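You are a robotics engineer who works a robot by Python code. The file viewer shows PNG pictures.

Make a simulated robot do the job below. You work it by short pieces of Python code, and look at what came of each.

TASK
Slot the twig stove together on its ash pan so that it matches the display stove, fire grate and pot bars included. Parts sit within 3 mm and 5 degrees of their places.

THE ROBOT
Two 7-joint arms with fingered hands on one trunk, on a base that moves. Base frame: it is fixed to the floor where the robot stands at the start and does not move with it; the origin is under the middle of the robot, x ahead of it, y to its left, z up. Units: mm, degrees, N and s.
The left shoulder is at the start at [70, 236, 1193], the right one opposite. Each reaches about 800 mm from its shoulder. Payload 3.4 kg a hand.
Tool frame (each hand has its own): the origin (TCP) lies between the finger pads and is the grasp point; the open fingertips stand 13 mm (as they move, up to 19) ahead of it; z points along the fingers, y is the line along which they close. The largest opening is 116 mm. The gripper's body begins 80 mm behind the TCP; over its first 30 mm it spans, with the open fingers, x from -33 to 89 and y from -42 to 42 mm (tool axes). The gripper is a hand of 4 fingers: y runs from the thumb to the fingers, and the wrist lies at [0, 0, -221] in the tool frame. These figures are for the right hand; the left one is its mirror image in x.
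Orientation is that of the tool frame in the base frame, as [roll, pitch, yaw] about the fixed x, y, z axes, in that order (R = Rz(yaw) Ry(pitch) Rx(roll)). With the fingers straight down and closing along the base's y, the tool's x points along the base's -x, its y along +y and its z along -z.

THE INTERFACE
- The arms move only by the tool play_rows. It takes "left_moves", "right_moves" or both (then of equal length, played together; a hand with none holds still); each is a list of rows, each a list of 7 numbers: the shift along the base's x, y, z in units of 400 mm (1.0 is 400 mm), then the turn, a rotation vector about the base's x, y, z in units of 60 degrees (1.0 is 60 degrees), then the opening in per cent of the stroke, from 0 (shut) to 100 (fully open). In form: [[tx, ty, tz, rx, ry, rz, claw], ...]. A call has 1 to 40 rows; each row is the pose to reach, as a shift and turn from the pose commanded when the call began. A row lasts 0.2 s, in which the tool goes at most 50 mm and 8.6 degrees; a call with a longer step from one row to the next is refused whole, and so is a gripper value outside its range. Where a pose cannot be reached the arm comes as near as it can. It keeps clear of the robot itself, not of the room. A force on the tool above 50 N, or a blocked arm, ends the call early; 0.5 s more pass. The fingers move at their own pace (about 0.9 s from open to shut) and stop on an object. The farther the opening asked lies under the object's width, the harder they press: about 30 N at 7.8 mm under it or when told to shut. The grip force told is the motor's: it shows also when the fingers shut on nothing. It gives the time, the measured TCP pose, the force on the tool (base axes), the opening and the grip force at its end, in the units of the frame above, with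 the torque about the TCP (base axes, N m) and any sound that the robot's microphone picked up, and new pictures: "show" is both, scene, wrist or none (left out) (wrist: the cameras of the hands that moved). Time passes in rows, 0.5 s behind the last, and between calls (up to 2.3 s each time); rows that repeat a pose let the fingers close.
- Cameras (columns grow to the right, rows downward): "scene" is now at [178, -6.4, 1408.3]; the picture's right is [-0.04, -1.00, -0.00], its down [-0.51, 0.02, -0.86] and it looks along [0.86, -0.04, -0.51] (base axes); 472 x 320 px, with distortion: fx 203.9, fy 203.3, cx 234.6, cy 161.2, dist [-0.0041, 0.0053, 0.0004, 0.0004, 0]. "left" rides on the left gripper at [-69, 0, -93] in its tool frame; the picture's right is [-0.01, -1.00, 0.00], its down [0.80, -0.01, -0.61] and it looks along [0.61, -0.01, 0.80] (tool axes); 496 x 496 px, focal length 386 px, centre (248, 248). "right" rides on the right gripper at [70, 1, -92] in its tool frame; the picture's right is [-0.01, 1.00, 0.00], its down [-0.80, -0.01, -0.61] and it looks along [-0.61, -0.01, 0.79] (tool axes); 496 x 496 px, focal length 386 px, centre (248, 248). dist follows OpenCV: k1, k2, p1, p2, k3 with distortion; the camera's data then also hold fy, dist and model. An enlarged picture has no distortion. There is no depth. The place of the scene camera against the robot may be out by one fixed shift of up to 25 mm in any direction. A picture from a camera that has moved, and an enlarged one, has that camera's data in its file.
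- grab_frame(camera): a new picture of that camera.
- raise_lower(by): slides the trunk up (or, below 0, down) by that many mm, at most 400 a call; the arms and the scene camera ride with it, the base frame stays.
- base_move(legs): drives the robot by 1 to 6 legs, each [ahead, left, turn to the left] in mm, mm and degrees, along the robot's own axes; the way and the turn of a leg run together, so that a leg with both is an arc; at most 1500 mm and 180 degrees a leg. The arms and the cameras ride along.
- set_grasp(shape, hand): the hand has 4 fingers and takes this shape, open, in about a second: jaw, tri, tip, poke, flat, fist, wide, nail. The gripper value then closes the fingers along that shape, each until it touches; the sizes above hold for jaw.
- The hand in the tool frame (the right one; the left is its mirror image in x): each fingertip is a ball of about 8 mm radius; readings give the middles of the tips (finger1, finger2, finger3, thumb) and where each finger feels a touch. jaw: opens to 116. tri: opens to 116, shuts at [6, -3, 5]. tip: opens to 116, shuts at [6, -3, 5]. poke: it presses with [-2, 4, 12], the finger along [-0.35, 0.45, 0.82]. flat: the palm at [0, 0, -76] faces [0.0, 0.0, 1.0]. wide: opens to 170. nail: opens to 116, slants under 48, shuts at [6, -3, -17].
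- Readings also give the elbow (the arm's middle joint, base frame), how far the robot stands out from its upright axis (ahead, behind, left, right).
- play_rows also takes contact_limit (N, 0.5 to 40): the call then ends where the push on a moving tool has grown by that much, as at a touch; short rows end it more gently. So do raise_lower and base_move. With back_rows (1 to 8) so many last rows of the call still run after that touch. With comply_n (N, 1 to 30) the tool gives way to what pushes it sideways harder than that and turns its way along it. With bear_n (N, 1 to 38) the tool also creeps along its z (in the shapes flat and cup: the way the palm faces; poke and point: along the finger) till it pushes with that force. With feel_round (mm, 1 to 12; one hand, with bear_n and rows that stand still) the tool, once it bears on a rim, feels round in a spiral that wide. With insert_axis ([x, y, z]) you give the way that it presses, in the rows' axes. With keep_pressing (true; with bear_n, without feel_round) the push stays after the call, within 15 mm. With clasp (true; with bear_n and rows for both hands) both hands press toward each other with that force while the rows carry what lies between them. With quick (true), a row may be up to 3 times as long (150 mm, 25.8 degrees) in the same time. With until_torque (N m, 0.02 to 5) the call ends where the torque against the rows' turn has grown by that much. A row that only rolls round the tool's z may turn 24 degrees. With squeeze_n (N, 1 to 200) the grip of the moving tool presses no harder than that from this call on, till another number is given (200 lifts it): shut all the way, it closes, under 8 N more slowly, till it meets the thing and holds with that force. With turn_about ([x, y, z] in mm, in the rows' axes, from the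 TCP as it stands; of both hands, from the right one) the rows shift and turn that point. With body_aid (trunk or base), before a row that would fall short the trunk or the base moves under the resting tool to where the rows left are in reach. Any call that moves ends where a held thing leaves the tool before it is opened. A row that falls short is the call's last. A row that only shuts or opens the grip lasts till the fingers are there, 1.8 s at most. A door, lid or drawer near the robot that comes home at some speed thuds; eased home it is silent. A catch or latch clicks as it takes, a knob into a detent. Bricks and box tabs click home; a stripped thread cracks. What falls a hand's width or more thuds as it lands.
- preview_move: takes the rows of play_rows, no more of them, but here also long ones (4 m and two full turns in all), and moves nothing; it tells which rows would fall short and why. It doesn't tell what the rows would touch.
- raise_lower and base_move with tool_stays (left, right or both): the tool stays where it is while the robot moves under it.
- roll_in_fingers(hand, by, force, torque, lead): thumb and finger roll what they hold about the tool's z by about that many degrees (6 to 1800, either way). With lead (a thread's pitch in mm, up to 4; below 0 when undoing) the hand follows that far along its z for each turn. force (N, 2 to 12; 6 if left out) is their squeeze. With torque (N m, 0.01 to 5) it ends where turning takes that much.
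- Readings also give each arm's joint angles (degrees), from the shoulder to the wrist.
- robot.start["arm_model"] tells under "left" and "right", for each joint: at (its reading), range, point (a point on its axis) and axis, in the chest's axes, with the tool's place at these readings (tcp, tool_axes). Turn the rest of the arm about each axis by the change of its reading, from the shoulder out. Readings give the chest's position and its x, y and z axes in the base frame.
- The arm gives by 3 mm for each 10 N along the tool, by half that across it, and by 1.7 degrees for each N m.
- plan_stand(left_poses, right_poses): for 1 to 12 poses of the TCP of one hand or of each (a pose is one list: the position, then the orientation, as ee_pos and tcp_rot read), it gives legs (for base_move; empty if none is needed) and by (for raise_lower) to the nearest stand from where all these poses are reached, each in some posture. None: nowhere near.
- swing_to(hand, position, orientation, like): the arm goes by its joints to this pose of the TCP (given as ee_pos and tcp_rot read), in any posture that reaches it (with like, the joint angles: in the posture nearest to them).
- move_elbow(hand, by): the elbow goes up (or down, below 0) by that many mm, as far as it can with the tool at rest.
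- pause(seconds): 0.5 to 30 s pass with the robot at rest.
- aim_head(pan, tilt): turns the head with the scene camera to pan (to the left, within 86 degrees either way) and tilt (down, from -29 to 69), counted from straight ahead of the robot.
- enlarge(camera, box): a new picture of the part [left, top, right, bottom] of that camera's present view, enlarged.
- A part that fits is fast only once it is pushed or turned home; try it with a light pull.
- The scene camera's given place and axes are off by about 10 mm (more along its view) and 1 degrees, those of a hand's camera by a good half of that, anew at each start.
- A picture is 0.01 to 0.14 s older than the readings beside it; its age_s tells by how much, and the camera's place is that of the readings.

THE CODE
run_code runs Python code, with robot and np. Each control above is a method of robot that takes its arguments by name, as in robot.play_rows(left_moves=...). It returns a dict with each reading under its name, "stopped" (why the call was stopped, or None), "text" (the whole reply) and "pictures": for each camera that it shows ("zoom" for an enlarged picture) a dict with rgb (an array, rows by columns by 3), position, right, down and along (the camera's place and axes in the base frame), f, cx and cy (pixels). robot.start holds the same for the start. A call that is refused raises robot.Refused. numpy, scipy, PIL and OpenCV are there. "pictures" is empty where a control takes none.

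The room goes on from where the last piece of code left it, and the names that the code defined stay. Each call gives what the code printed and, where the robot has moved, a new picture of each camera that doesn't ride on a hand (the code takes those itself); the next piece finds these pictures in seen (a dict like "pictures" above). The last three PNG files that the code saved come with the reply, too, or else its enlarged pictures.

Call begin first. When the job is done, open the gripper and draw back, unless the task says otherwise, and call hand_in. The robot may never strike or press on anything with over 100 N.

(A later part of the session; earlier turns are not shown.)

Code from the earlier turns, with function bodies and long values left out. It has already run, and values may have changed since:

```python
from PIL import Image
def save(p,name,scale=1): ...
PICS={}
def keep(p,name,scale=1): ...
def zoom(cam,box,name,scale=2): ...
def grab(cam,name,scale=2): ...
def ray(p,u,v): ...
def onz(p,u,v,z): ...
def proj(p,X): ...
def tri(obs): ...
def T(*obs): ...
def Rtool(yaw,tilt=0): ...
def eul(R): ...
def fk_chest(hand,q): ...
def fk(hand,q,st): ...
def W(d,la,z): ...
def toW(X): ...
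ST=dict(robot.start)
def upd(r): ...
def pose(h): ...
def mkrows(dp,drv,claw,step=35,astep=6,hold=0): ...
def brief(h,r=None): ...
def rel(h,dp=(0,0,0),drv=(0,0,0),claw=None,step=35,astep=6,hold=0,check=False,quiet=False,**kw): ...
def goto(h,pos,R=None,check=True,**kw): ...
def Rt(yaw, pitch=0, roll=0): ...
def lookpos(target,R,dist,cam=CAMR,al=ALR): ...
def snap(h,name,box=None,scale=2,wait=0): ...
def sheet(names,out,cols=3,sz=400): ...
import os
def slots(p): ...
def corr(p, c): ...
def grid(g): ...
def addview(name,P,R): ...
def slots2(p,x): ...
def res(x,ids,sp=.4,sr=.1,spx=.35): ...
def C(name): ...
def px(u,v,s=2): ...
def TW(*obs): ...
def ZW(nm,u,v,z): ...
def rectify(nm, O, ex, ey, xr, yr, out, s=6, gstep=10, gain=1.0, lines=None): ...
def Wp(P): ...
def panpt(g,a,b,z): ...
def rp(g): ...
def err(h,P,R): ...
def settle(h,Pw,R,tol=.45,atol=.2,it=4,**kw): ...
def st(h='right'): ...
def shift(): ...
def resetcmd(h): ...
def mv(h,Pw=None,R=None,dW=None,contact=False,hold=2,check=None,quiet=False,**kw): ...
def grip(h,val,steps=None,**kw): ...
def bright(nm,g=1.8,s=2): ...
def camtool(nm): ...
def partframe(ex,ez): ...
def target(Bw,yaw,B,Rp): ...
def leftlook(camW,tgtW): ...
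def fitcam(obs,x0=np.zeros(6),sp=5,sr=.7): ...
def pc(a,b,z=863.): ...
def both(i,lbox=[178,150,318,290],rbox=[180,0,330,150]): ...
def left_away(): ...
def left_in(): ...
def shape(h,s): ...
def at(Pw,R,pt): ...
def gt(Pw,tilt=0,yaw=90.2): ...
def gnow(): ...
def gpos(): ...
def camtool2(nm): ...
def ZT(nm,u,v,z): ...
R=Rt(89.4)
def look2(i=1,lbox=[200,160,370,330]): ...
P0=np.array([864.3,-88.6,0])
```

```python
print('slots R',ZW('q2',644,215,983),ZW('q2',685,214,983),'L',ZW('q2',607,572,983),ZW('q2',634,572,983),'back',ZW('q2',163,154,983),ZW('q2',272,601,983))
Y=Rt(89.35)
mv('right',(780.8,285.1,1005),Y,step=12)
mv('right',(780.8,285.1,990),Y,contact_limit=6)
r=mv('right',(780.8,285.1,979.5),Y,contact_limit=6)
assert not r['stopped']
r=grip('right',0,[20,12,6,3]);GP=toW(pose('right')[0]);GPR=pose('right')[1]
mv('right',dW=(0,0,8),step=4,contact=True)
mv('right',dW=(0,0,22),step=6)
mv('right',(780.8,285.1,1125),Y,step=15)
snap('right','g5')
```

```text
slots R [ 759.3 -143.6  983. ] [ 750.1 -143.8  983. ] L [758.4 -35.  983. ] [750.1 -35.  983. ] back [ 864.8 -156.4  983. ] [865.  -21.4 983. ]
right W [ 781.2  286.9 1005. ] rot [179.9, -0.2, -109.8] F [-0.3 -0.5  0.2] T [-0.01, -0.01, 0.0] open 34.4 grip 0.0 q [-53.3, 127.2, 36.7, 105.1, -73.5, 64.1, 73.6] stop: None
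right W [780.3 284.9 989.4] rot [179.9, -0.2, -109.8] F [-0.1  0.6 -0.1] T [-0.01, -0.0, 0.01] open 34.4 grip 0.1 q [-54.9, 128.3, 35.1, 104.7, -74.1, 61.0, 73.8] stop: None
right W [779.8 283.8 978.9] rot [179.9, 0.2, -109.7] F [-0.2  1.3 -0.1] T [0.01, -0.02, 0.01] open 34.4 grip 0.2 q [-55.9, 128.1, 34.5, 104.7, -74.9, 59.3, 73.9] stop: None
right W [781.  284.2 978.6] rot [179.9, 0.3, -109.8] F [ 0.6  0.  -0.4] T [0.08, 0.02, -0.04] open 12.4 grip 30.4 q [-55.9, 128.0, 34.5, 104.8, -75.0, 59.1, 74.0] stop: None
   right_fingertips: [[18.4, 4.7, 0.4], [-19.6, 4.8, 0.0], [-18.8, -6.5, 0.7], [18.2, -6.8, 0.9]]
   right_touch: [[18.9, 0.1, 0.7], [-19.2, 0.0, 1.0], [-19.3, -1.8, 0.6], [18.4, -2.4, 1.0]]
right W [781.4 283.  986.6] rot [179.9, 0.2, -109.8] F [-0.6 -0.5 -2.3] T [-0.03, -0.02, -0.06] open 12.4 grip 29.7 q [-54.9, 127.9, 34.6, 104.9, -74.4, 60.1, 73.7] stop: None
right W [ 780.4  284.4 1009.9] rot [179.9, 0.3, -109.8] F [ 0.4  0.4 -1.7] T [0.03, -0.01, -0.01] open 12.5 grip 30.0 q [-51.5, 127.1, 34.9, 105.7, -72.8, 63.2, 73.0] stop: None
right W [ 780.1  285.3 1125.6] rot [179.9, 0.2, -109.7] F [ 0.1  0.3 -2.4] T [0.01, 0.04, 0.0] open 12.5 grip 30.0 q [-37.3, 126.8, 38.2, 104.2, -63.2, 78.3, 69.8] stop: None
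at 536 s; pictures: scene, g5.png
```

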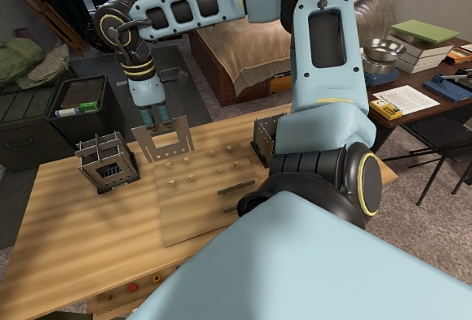

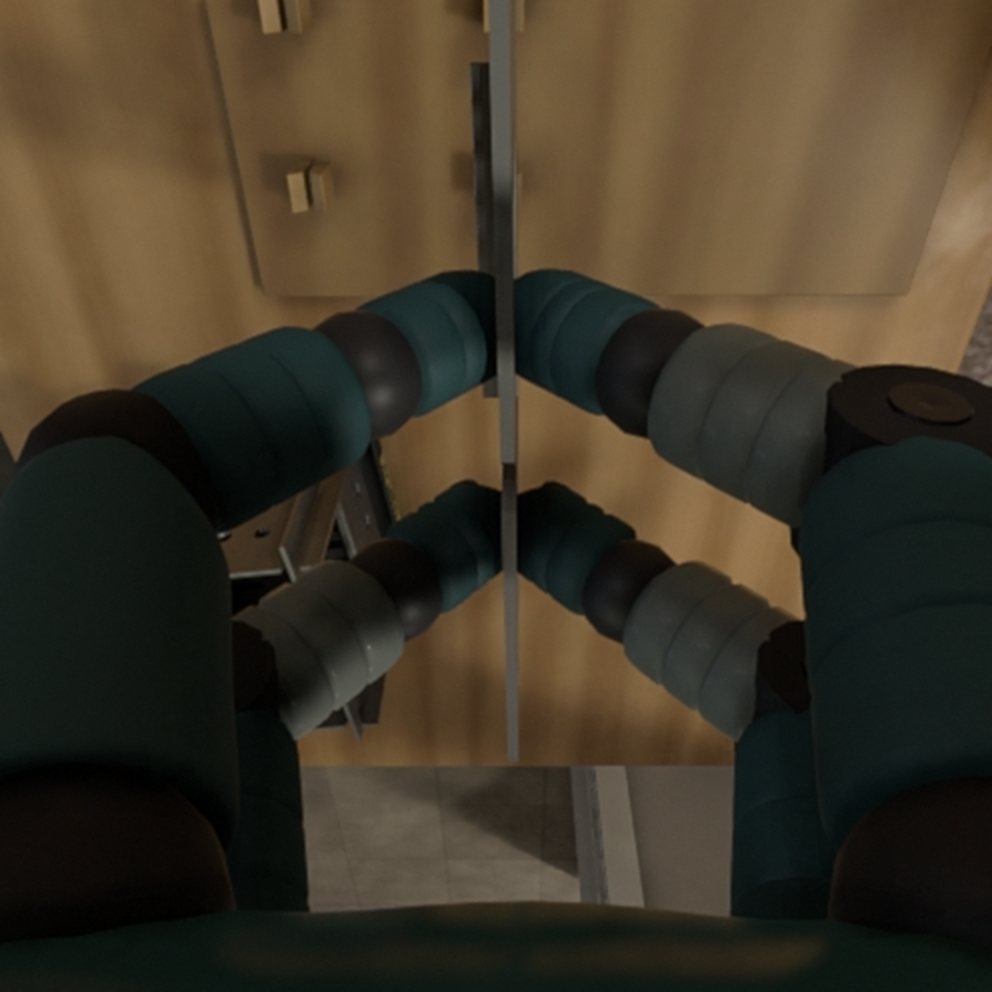

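```python
upd(robot.raise_lower(by=35));resetcmd('right');resetcmd('left')
r=mv('right',(775,100,1125),Rt(89.4),step=15)
r=r and mv('right',(754,-88.5,1125),Rt(89.4),step=15)
r=r and mv('right',(754,-88.5,1112),Rt(89.4),step=6)
snap('right','i1')
```

```text
right W [ 775.8   98.9 1126.3] rot [-179.8, -0.2, -109.2] F [ 0.4 -0.7 -2.1] T [-0.03, -0.04, 0.0] open 11.9 grip 30.6 q [-22.0, 75.0, 39.5, 116.9, -95.8, 111.0, 52.7] stop: None
right W [ 752.3  -88.7 1125.7] rot [-179.8, 0.2, -109.7] F [ 0.7  0.4 -2.3] T [-0.01, -0.01, -0.03] open 11.8 grip 30.4 q [-53.5, 56.1, 80.2, 108.2, -103.1, 115.6, 18.3] stop: None
right W [ 755.1  -87.8 1111.9] rot [-179.9, 0.0, -109.7] F [-0.5  0.6 -2.1] T [-0.01, -0.0, -0.02] open 11.8 grip 30.4 q [-53.7, 55.5, 78.2, 108.2, -104.0, 113.4, 18.2] stop: None
at 545 s; pictures: scene, i1.png
```

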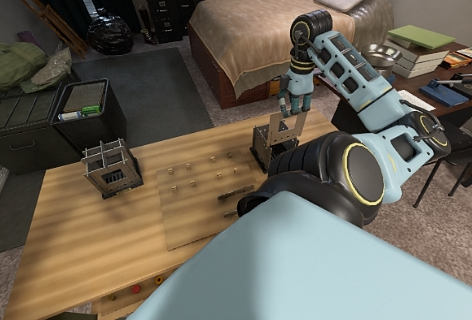

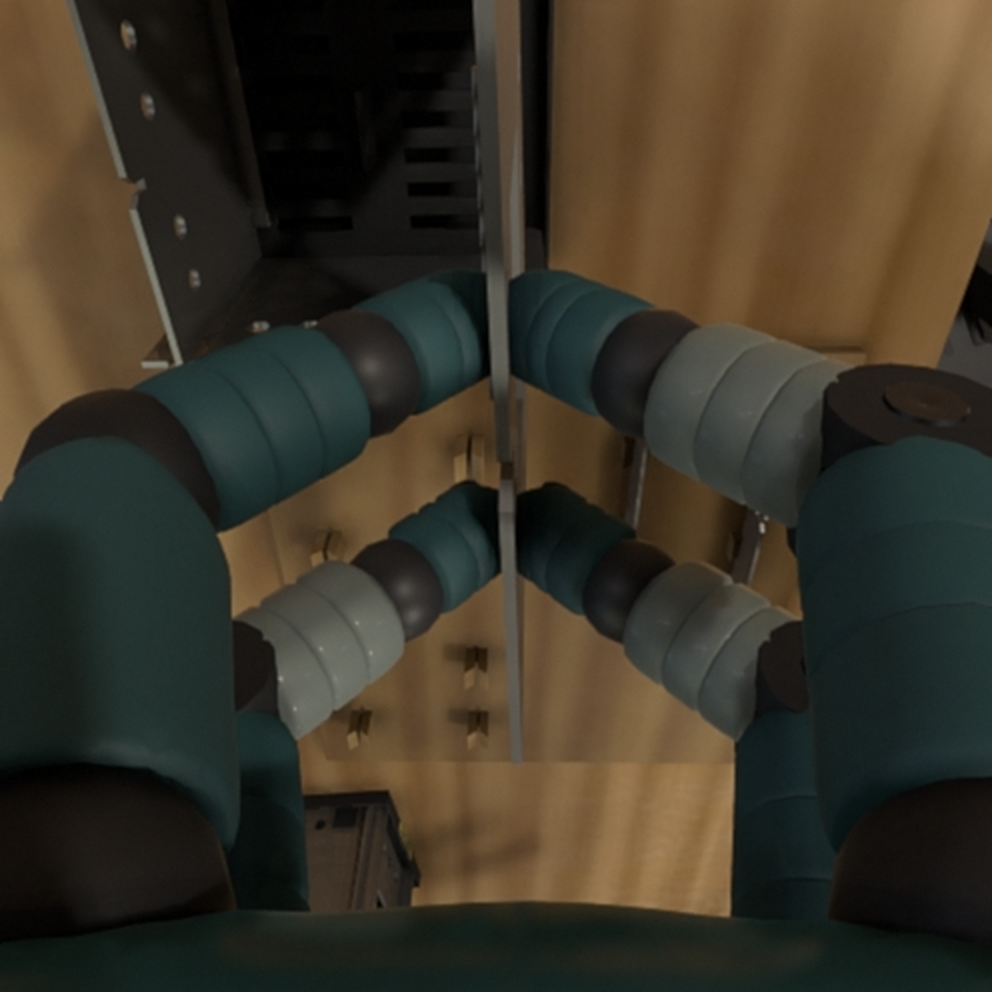

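```python
snap('right','i3',[180,0,330,150]);bright('i3')
snap('right','i4',[156,190,356,390]);bright('i4')
print(ST['right_fingertips'],ST['right_touch'])
```

```text
[[19.3, 3.7, -0.4], [-19.6, 4.8, 0.0], [-19.7, -6.4, 0.8], [17.6, -7.8, 0.7]] [[17.6, -0.8, 0.4], [-18.7, -0.1, -0.3], [-18.7, -2.1, 1.6], [18.7, -3.0, 0.6]]
at 545 s; pictures: i3.png, i4.png
```

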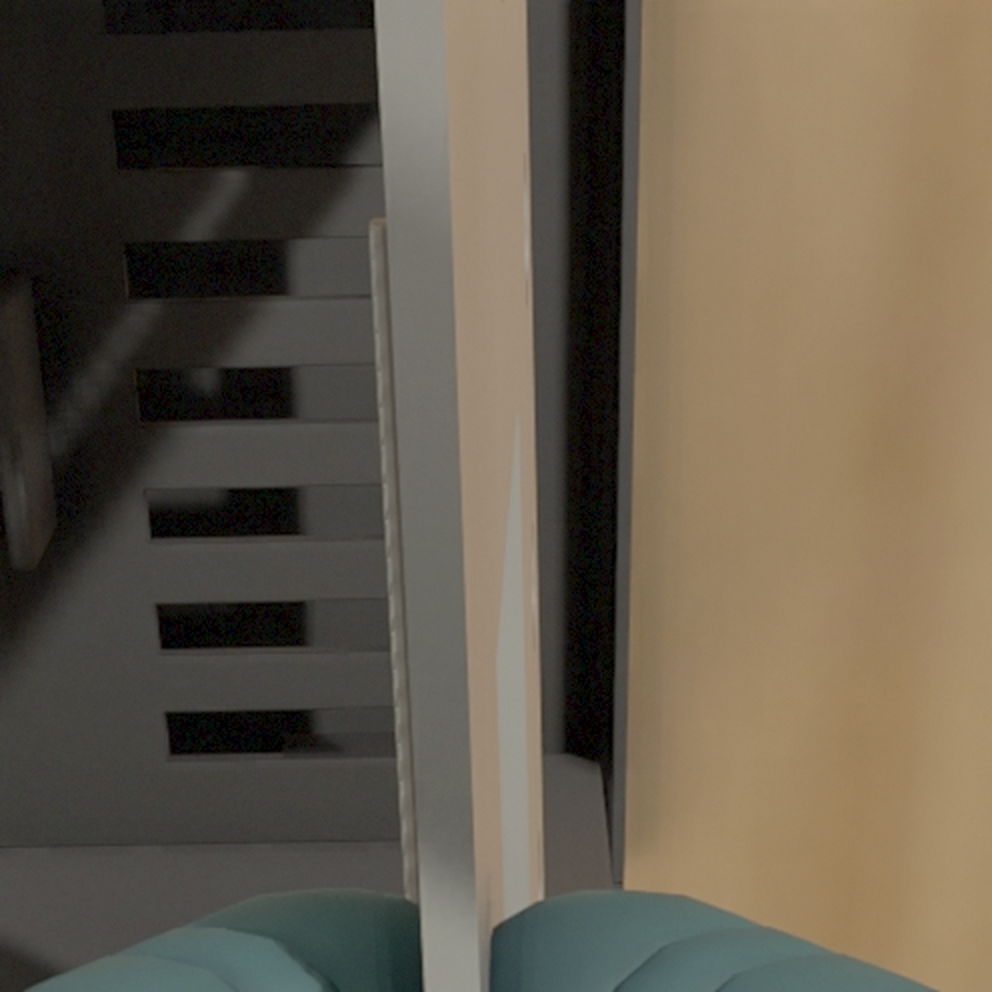

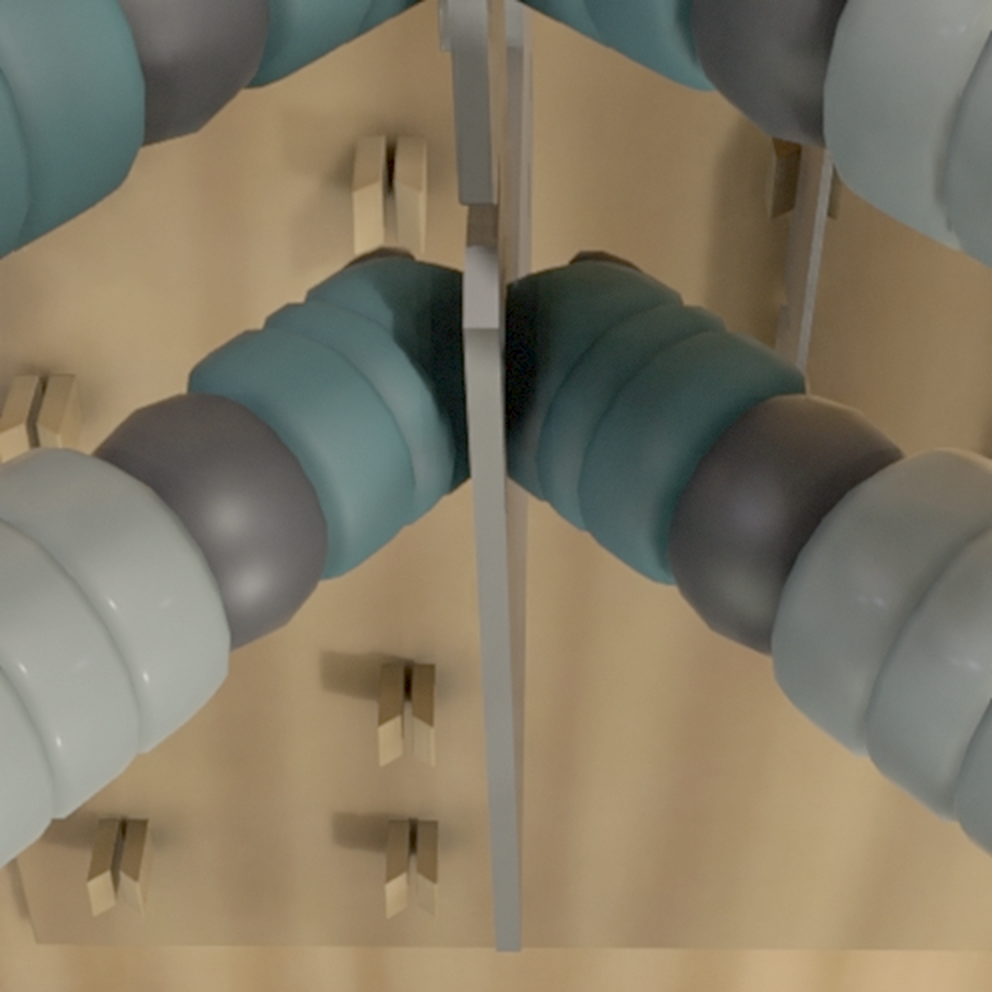

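```python
def fitline(pts):
    P=np.array(pts);k,b=np.polyfit(P[:,0],P[:,1],1);print(np.round(P,2).tolist(),'slope',round(k,4),'y0',round(b,2));return k,b
zt=-10.9
k1,b1=fitline([ZT(*a,zt) for a in (('i3',409,2),('i3',448,890),('i4',478,204),('i4',482,329),('i4',509,950))])
k2,b2=fitline([ZT(*a,zt+130) for a in (('i3',526,2),('i3',536,500),('i3',544,890),('i4',532,20))])
x0=(ZT('i4',478,204,zt)[0]+ZT('i4',482,329,zt)[0])/2;print('x0',x0,ZT('i4',509,950,zt)[0]+67.5)
print('back top in tool',ZT('i1',103,100,1111.9-983),ZT('i1',179,360,1111.9-983),'notch',ZT('i1',124,177,128.9),ZT('i1',133,209,128.9))
print('back top W',ZW('i1',103,100,983),ZW('i1',179,360,983),ZW('i1',124,177,983),ZW('i1',133,209,983))
HB=np.array([x0,b2-1,zt+130]);HR=partframe((1,k1,0),(0,(b2-1-b1)/130,1))
P,R=target((754.2,-89.0,989),90.1,HB,HR);print(P)
```

```text
[[56.29, -4.2, -10.9], [29.62, -3.22, -10.9], [2.07, -2.1, -10.9], [-6.86, -1.86, -10.9], [-68.89, 0.41, -10.9]] slope -0.0369 y0 -2.1
[[46.36, 1.5, 119.1], [12.64, 2.72, 119.1], [-19.44, 3.9, 119.1], [-58.56, 5.17, 119.1]] slope -0.0351 y0 3.16
x0 -2.3950000000000005 -1.3900000000000006
back top in tool [  23.8 -109.6  128.9] [ -53.3 -108.8  128.9] notch [   4.1 -109.8  128.9] [  -4.8 -109.8  128.9]
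back top W [ 863.9 -112.7  983. ] [863.9 -35.6 983. ] [864.3 -93.  983. ] [864.4 -84.1 983. ]
[ 752.4  -91.3 1108.1]
at 545 s; pictures: none, as the robot has not moved
```

```python
HB[0]=-1.9
P,R=target((754.6,-88.6,987.5),90.1,HB,HR);print(P)
mv('right',P+[0,0,4],R,step=3,astep=.7)
mv('right',P,R,step=3)
left_in()
snap('left','v2',[160,255,270,365]);bright('v2',1.4)
zoom('scene',[250,105,320,170],'i2')
snap('right','i3',[180,0,330,150]);bright('i3')
```

```text
[ 752.8  -90.4 1106.6]
right W [ 751.6  -90.5 1110.2] rot [-178.3, 0.0, -110.6] F [-0.   0.7 -1.5] T [0.05, -0.02, 0.04] open 11.8 grip 29.8 q [-53.6, 53.8, 78.5, 109.6, -105.0, 112.5, 18.6] stop: None
right W [ 753.2  -89.8 1104.8] rot [-177.9, -0.1, -110.9] F [-0.6 -0.3 -2.5] T [-0.01, 0.02, -0.02] open 11.8 grip 30.4 q [-53.6, 53.2, 77.9, 110.2, -105.5, 111.6, 18.6] stop: None
left W [ 664.2  224.5 1052.4] rot [-180.0, -29.7, -85.1] F [ 0.9  1.  -0.1] T [0.01, -0.02, 0.0] open 115.9 grip 0.0 q [94.3, -17.6, -104.3, 74.0, -74.4, 47.0, 75.8] stop: None
at 552 s; pictures: scene, v2.png, i2.png, i3.png
```

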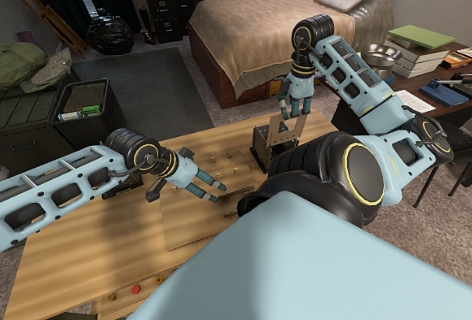

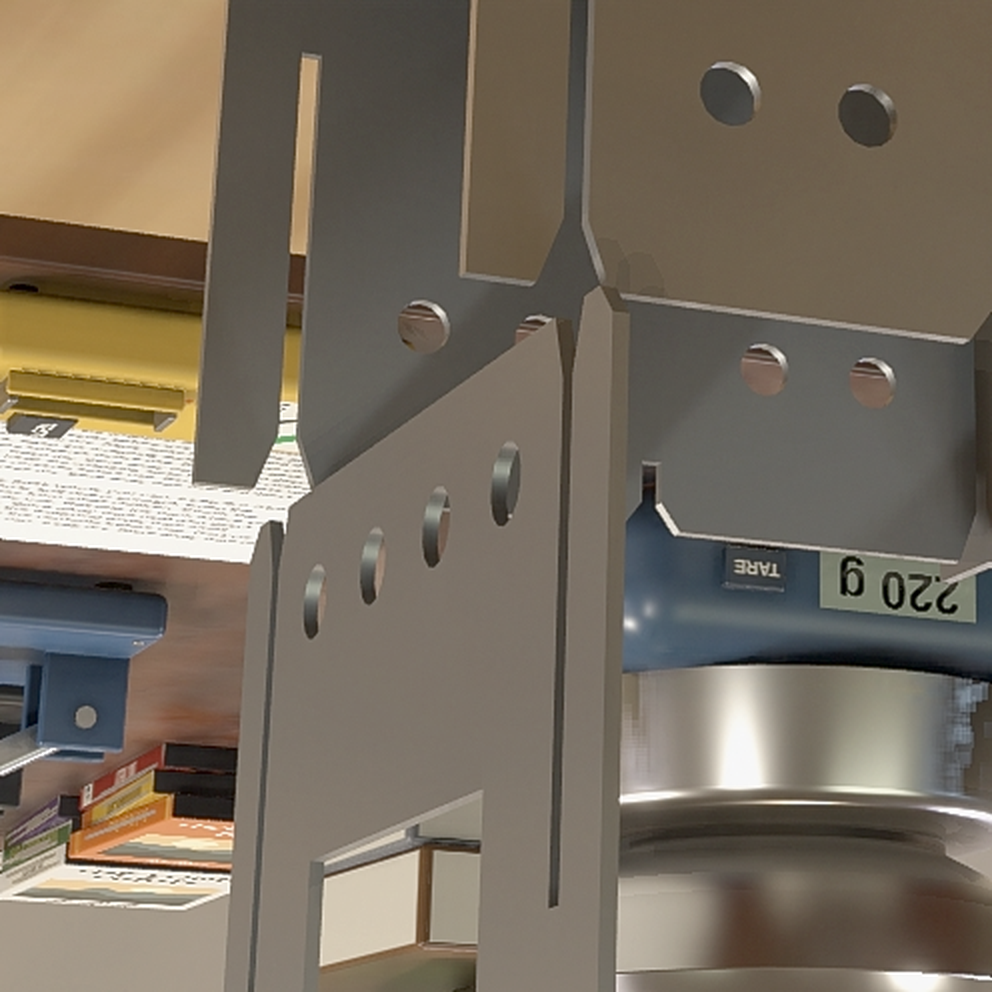

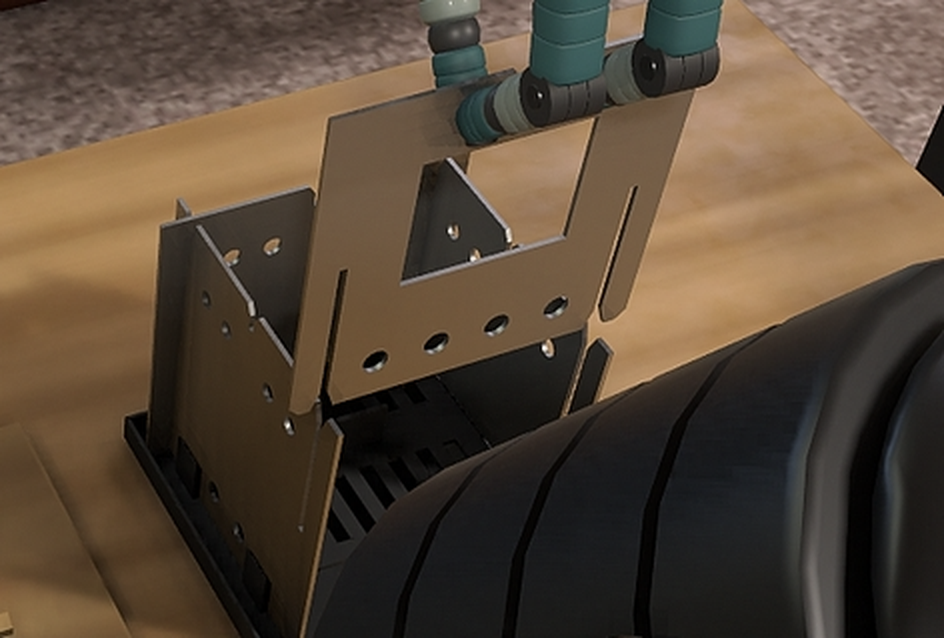

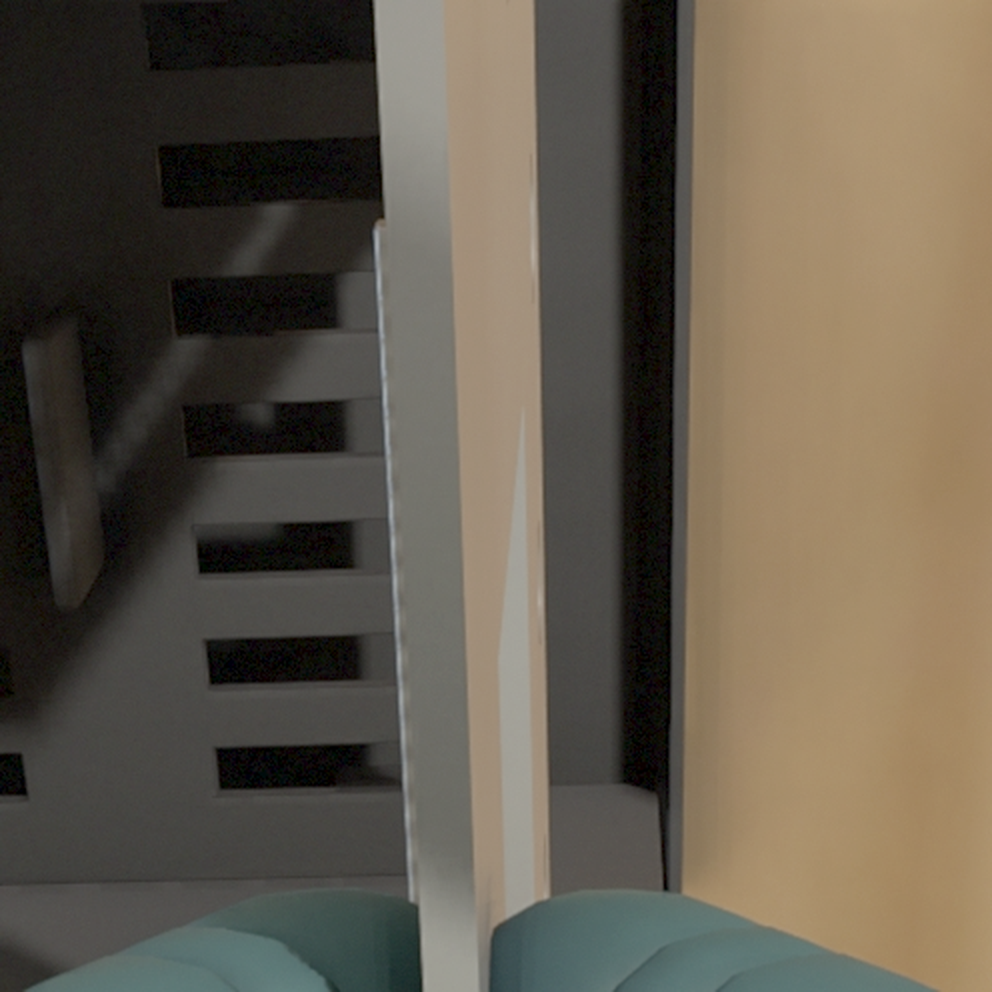

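```python
P0=np.array([753.0,-90.3,0])
for z,stp in ((1090,2),(1065,3),(1045,3),(1025,2),(1008,2),(990,2),(978,1.5),(967,1)):
    r=mv('right',P0+[0,0,z],R,step=stp,contact_limit=5,contact=True)
    if r['stopped']: break
look2(1,[150,150,350,350])
```

```text
right W [ 752.3  -89.7 1091.2] rot [-177.9, -0.1, -110.9] F [ 0.1  0.3 -2.3] T [-0.02, -0.05, -0.01] open 11.8 grip 30.3 q [-53.9, 52.0, 75.9, 110.8, -106.5, 109.5, 18.6] stop: None
right W [ 753.3  -89.  1065.8] rot [-178.0, -0.2, -110.8] F [-0.2  0.3 -1.7] T [0.03, -0.03, -0.02] open 11.8 grip 29.6 q [-54.2, 50.4, 72.3, 110.7, -108.3, 105.6, 18.0] stop: None
right W [ 753.9  -90.2 1044.7] rot [-178.0, -0.2, -110.8] F [ 0.5  0.5 -1.3] T [-0.02, 0.0, -0.02] open 11.8 grip 30.2 q [-54.3, 49.4, 69.2, 110.2, -109.7, 102.4, 17.6] stop: None
right W [ 751.5  -89.4 1024.5] rot [-177.9, -0.2, -110.9] F [ 1.1 -0.4 -1.8] T [-0.05, 0.02, 0.0] open 11.7 grip 30.2 q [-51.6, 47.6, 65.4, 109.9, -112.8, 101.2, 16.7] stop: None
right W [ 750.9  -88.8 1007.7] rot [-178.0, -0.2, -110.7] F [ 0.3  0.5 -1.9] T [-0.03, -0.01, -0.01] open 11.7 grip 30.2 q [-51.7, 46.8, 62.9, 109.3, -114.0, 98.5, 16.3] stop: None
right W [752.1 -90.4 990.4] rot [-178.0, -0.1, -110.8] F [ 1.6  0.  -1.1] T [-0.0, 0.01, -0.05] open 11.7 grip 30.1 q [-51.6, 46.2, 60.4, 108.2, -115.1, 95.8, 15.8] stop: None
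right W [752.2 -89.9 977.9] rot [-178.0, -0.1, -110.8] F [ 0.6  0.2 -2. ] T [0.01, -0.02, 0.03] open 11.7 grip 29.7 q [-51.4, 45.9, 58.4, 107.5, -115.9, 94.0, 15.7] stop: None
right W [753.1 -90.5 972.8] rot [-177.9, -0.1, -110.8] F [-1.9 -1.1  0. ] T [-0.01, -0.01, -0.01] open 11.7 grip 30.6 q [-51.1, 46.2, 57.4, 106.6, -116.2, 93.1, 15.5] stop: stopped in row 9 (right hand): the force on the tool changed by as much as was asked; the commanded pose now lies on the row's line, as far along as the tool got
at 570 s; pictures: scene, both1.png
```

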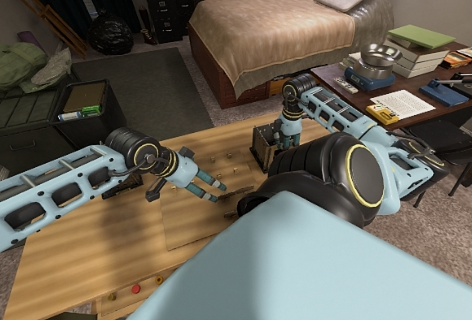

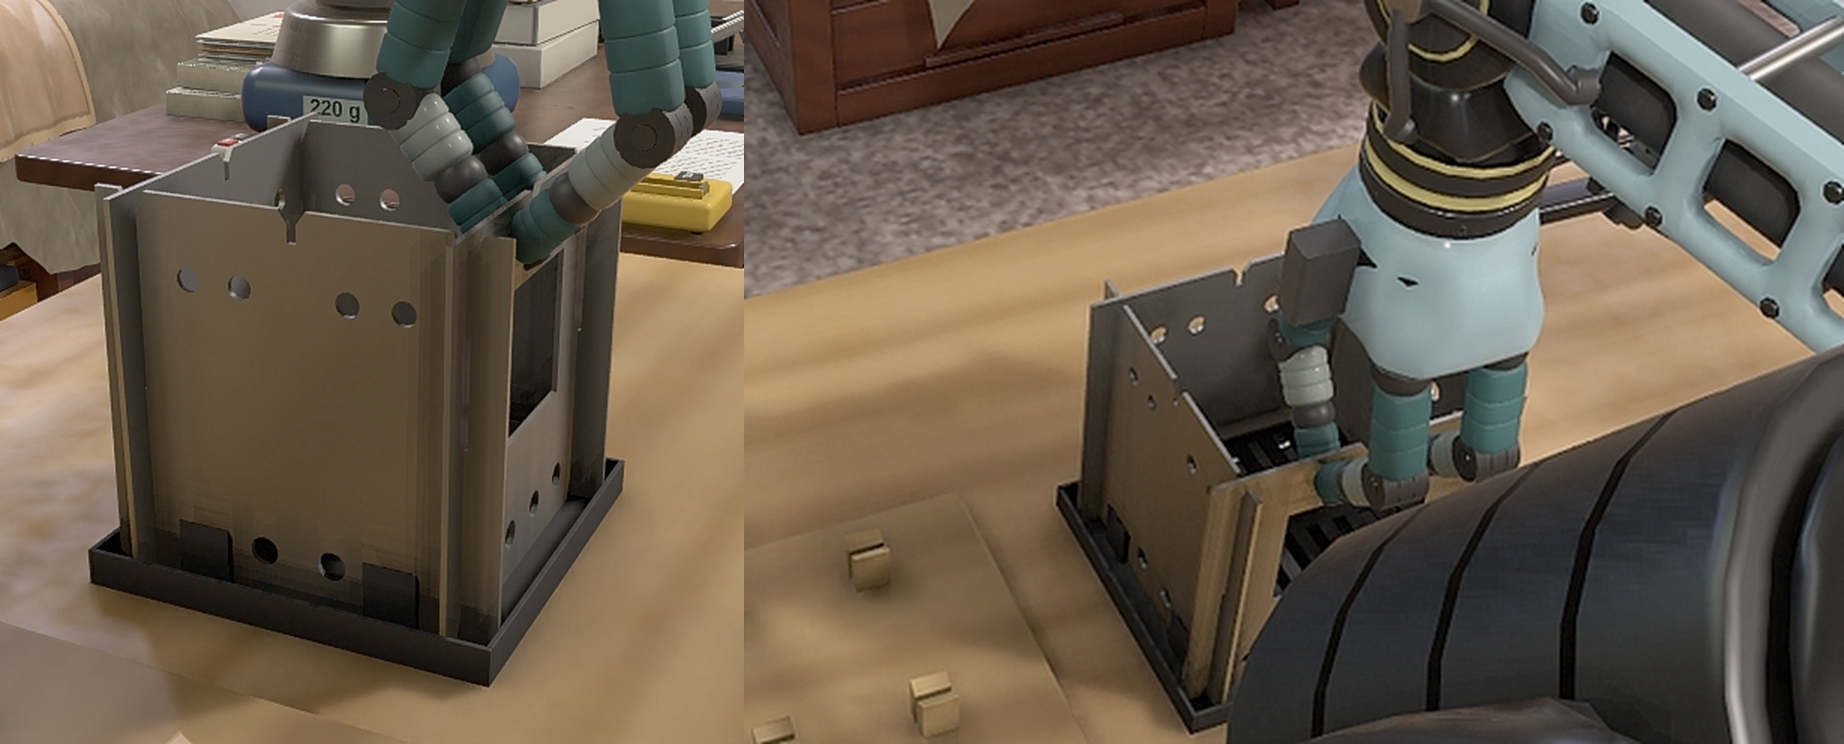

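```python
grip('right',30,[4,8,12,18,24]);resetcmd('right')
mv('right',dW=(0,0,50),step=10)
mv('right',(805,-135,1060),Rt(90),step=20,claw=100)
snap('right','q2',wait=.5)
left_away()
mv('right',(760,40,1060),Rt(89.35),quiet=True)
r=mv('right',(680,70,1000),Rt(89.35),step=20)
snap('right','b1',wait=.5)
```

```text
right W [753.4 -89.8 972.6] rot [-177.9, -0.1, -110.8] F [-0.9 -0.2 -0.5] T [-0.03, 0.02, 0.01] open 35.3 grip 0.0 q [-51.1, 46.2, 57.4, 106.7, -116.2, 93.1, 15.6] stop: None
   right_fingertips: [[19.4, 25.2, 4.8], [-19.6, 25.8, 4.3], [-19.0, -25.1, 4.6], [19.2, -25.3, 4.1]]
right W [ 753.4  -89.9 1023.4] rot [-177.9, -0.1, -110.8] F [ 0.3 -1.2  0.1] T [0.0, 0.0, -0.03] open 35.3 grip 0.1 q [-51.5, 47.5, 65.2, 109.6, -112.9, 100.9, 16.3] stop: None
right W [ 804.1 -134.9 1061.7] rot [179.8, 0.0, -109.4] F [-0.3 -0.6 -0.2] T [-0.01, 0.01, 0.02] open 115.3 grip 0.0 q [-48.8, 60.8, 67.6, 89.5, -109.6, 104.2, 6.6] stop: None
left W [ 539.5  560.3 1198.3] rot [-179.9, -29.6, -85.2] F [ 0.  -0.6 -0.5] T [-0.03, 0.02, 0.01] open 115.9 grip 0.1 q [105.5, 49.4, -92.2, 109.1, -57.6, 73.1, 47.5] stop: None
right W [679.4  70.7 998.9] rot [-180.0, -0.1, -109.8] F [0.2 0.6 0.6] T [0.01, -0.01, 0.01] open 115.3 grip 0.0 q [-53.2, 50.8, 47.1, 136.2, -114.5, 97.5, 49.3] stop: None
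at 585 s; pictures: scene, q2.png, b1.png
```

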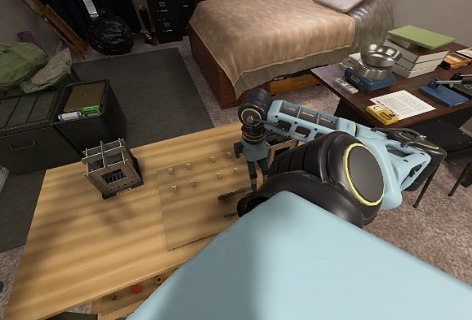

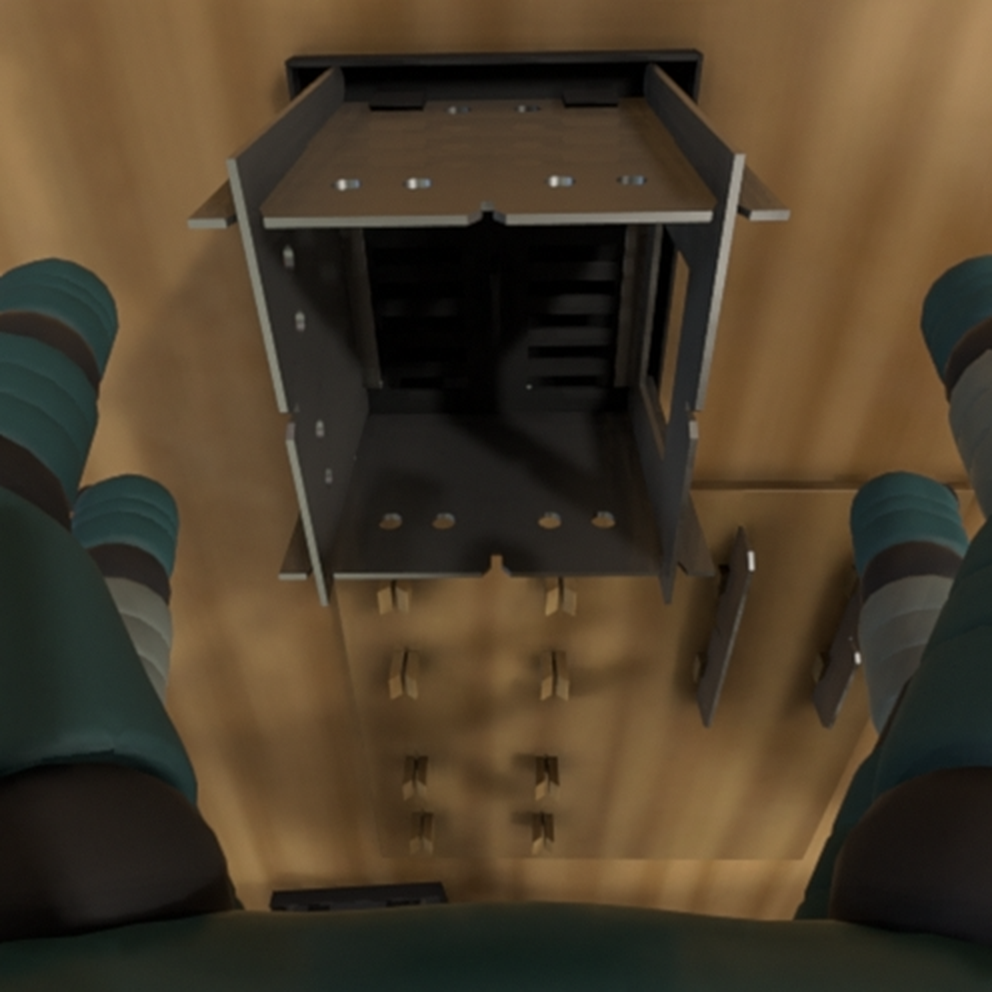

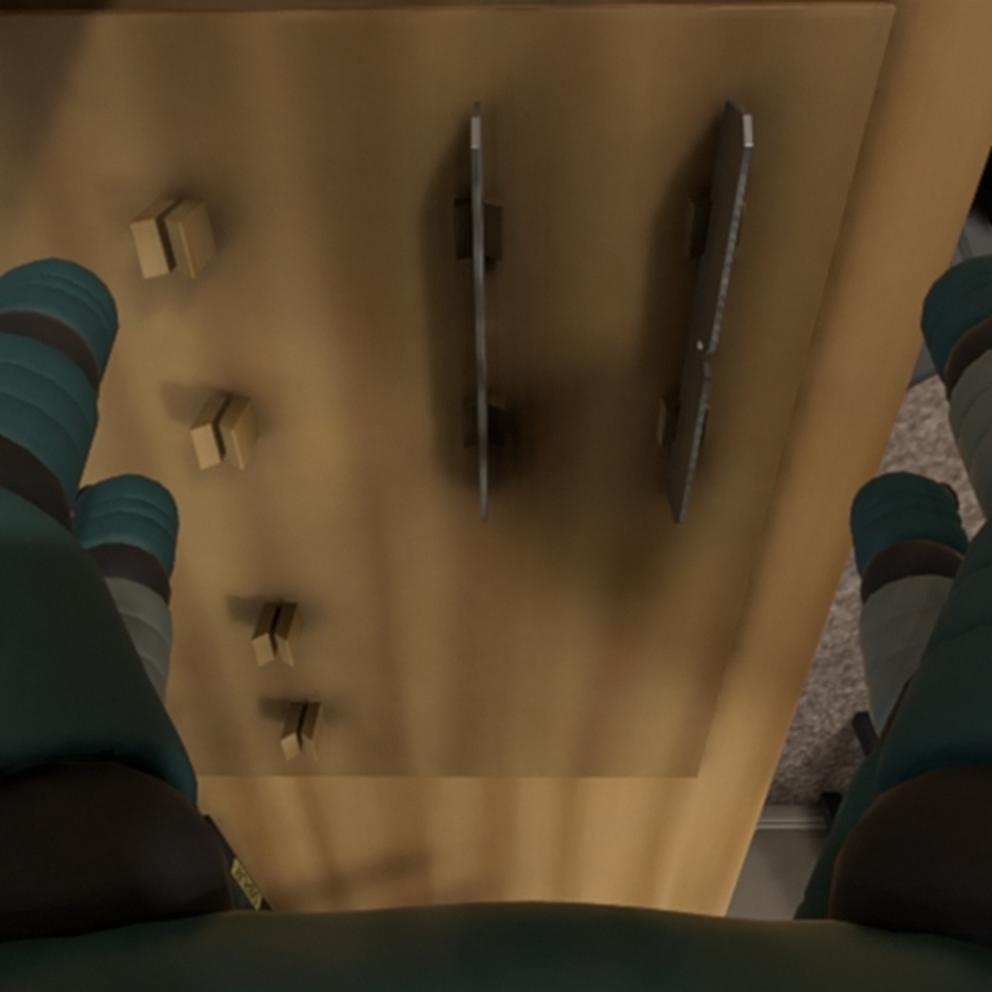

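```python
print('far bar R top end',TW(('b1',476,148),('k2',226,470),('k4',283,68)))
print('far bar L top end',TW(('b1',485,521),('k2',149,176),('k4',735,131)))
for z in (885,887.5,890): print(z,ZW('b1',476,148,z),ZW('b1',485,521,z),ZW('b1',749,146,z),ZW('b1',682,521,z),ZW('b1',713,352,z))
print('elbow',toW(np.array(ST['right_elbow'])))
rectify('c7',(693,115,860),(0,-1,0),(0,0,1),(-90,90),(-10,45),'a.png',s=5,gain=1.8)
rectify('c7',(617,115,860),(0,-1,0),(0,0,1),(-90,90),(-10,45),'b.png',s=5,gain=1.8)
print('notches R',ZW('q2',468,220,983),ZW('q2',508,219,983),'L',ZW('q2',483,575,983),ZW('q2',511,575,983),'back',ZW('q2',284,413,983),ZW('q2',290,441,983),'front',ZW('q2',699,411,983),ZW('q2',693,439,983))
```

```text
far bar R top end (array([689. ,  54.6, 885.3]), [1.0, 0.7, 1.0])
far bar L top end (array([689.9, 177.9, 885.8]), [0.2, 0.2, 0.2])
885 [688.6  55.6 885. ] [690.  178.7 885. ] [618.7  56.4 885. ] [620.5 179.8 885. ] [619.3 114.4 885. ]
887.5 [688.6  55.  887.5] [689.8 176.7 887.5] [619.4  55.9 887.5] [621.2 177.7 887.5] [620.  113.1 887.5]
890 [688.5  54.5 890. ] [689.7 174.7 890. ] [620.2  55.3 890. ] [621.9 175.7 890. ] [620.8 111.8 890. ]
elbow [ 456.7 -136.4 1196.5]
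notches R [ 813.4 -143.   983. ] [ 804.3 -143.1  983. ] L [812.5 -33.8 983. ] [803.7 -33.7 983. ] back [864.3 -92.8 983. ] [864.2 -83.9 983. ] front [753.7 -92.3 983. ] [754.1 -83.5 983. ]
at 585 s; pictures: a.png, b.png
```

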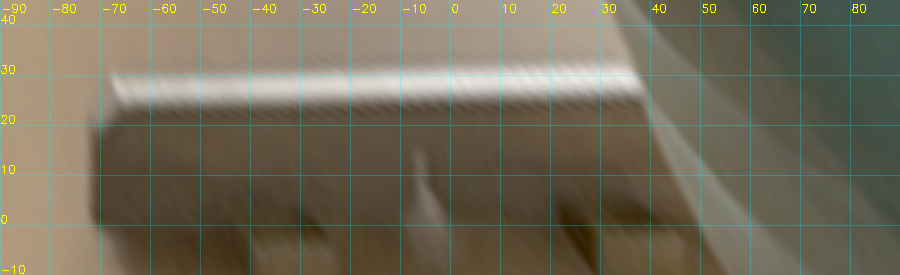

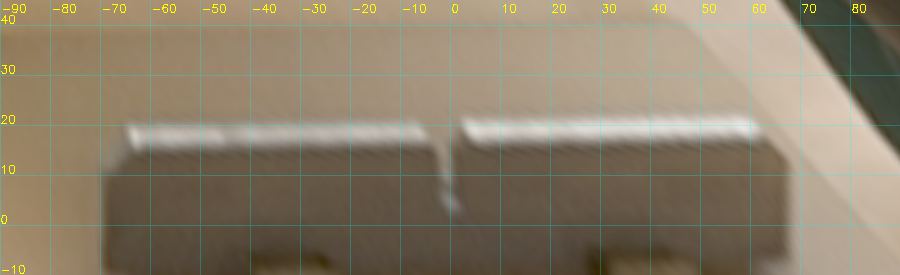

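```python
Y=Rt(89.35)
r=mv('right',(640,110,960),Y,step=15,claw=22)
r=r and mv('right',(619.8,117.5,915),Y,step=10)
if r:
    snap('right','g2',wait=.5)
    rectify('g2',(619.8,117.5,885.5),(0,-1,0),(1,0,0),(-80,80),(-20,20),'a.png',gain=1.5)
    print('elbow',toW(np.array(ST['right_elbow'])))
```

```text
right W [637.8 109.7 959.1] rot [180.0, -0.1, -109.4] F [0.9 0.5 0.3] T [0.01, -0.01, 0.01] open 23.8 grip 0.1 q [-52.2, 50.4, 32.4, 141.5, -124.7, 92.8, 58.0] stop: None
right W [619.8 116.3 915. ] rot [180.0, -0.1, -109.4] F [0.  0.5 0.3] T [0.01, -0.05, -0.01] open 24.9 grip 0.0 q [-53.0, 50.1, 22.1, 139.4, -133.2, 85.7, 60.1] stop: None
elbow [ 448.4 -134.3 1179.2]
at 589 s; pictures: scene, g2.png, a.png
```

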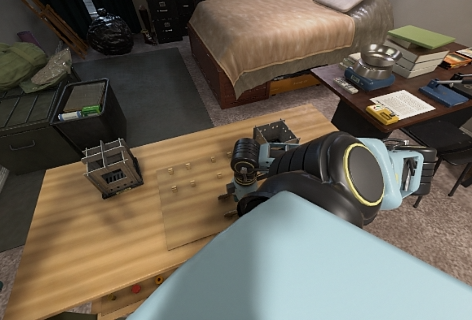

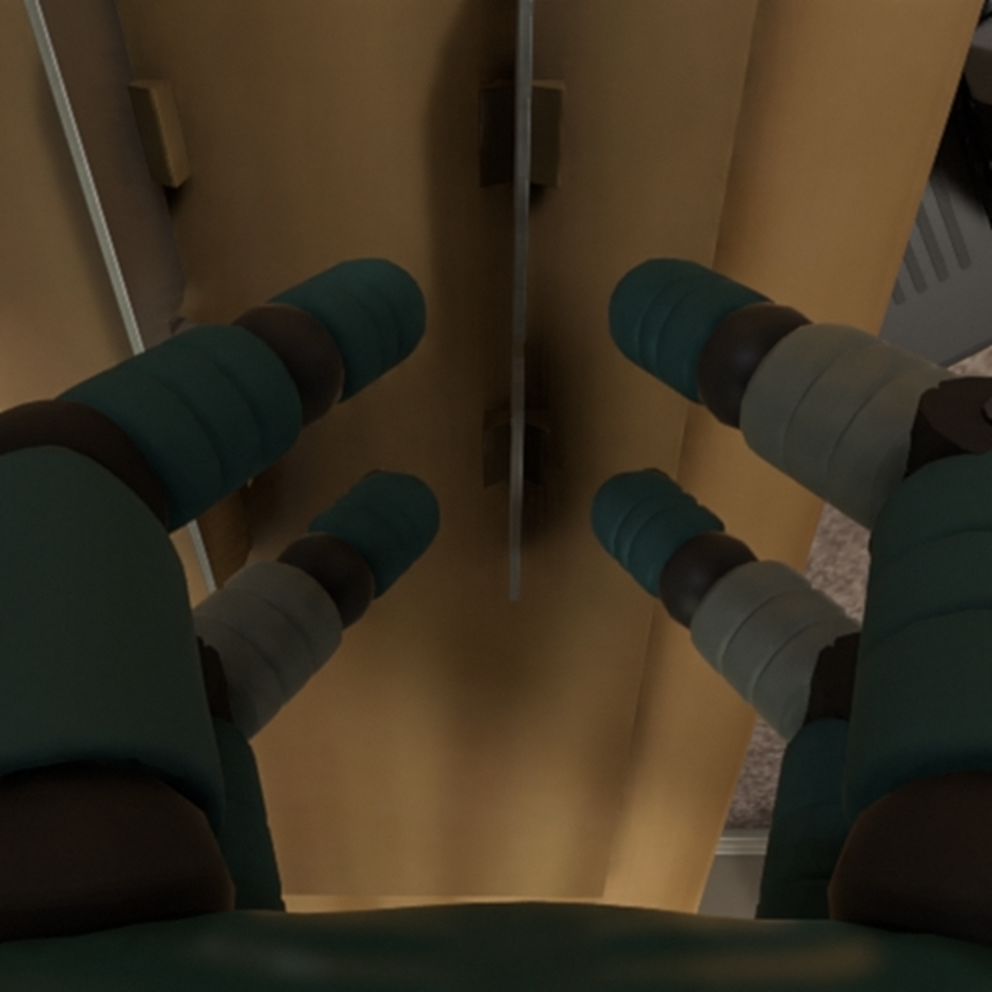

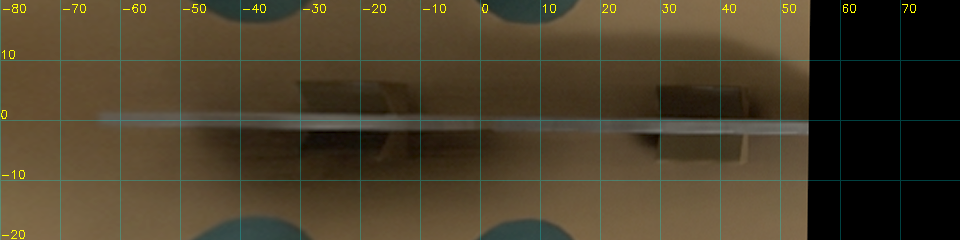

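```python
r=mv('right',(619.6,118.3,893),Y,step=5,contact_limit=4)
r=mv('right',(619.6,118.3,879.5),Y,step=2,contact_limit=3)
assert not r['stopped']
r=grip('right',0,[14,8,4,2]);GP=toW(pose('right')[0])
snap('right','g4')
mv('right',dW=(0,0,8),step=3,contact=True)
mv('right',dW=(0,0,22),step=6)
snap('right','g5')
```

```text
right W [621.6 118.  893.2] rot [179.8, -0.1, -109.7] F [ 0.6  0.2 -0.1] T [-0.03, 0.01, -0.02] open 24.9 grip 0.0 q [-50.7, 50.5, 16.8, 136.0, -135.8, 82.8, 60.9] stop: None
right W [620.8 118.9 878.7] rot [179.8, -0.1, -109.7] F [ 1.1 -0.5 -0.3] T [-0.01, 0.04, 0.01] open 24.9 grip 0.0 q [-49.7, 50.4, 14.1, 134.0, -137.3, 81.0, 60.8] stop: None
right W [620.7 119.1 878.4] rot [179.8, -0.1, -109.7] F [-0.5 -0.2  0.5] T [0.01, -0.01, 0.03] open 8.0 grip 29.9 q [-49.6, 50.5, 14.0, 133.9, -137.3, 81.0, 60.8] stop: None
   right_fingertips: [[18.8, 4.4, 0.9], [-19.6, 4.9, 2.2], [-19.2, -6.6, 1.4], [19.1, -5.7, 1.9]]
   right_touch: [[19.4, 1.3, 2.2], [-18.9, 0.2, 1.9], [-19.1, -0.5, 1.2], [18.7, -1.0, 1.1]]
right W [620.  119.1 887.2] rot [179.8, -0.1, -109.7] F [-0.2  0.3 -0.3] T [0.01, 0.03, -0.02] open 8.0 grip 30.1 q [-50.2, 50.5, 15.5, 135.2, -136.5, 82.1, 61.0] stop: None
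right W [620.7 117.  908.3] rot [179.8, -0.1, -109.7] F [-0.5 -0.2  0.7] T [0.0, -0.01, 0.01] open 8.0 grip 30.4 q [-52.0, 50.1, 20.4, 138.5, -133.9, 85.2, 60.7] stop: None
at 598 s; pictures: scene, g4.png, g5.png
```

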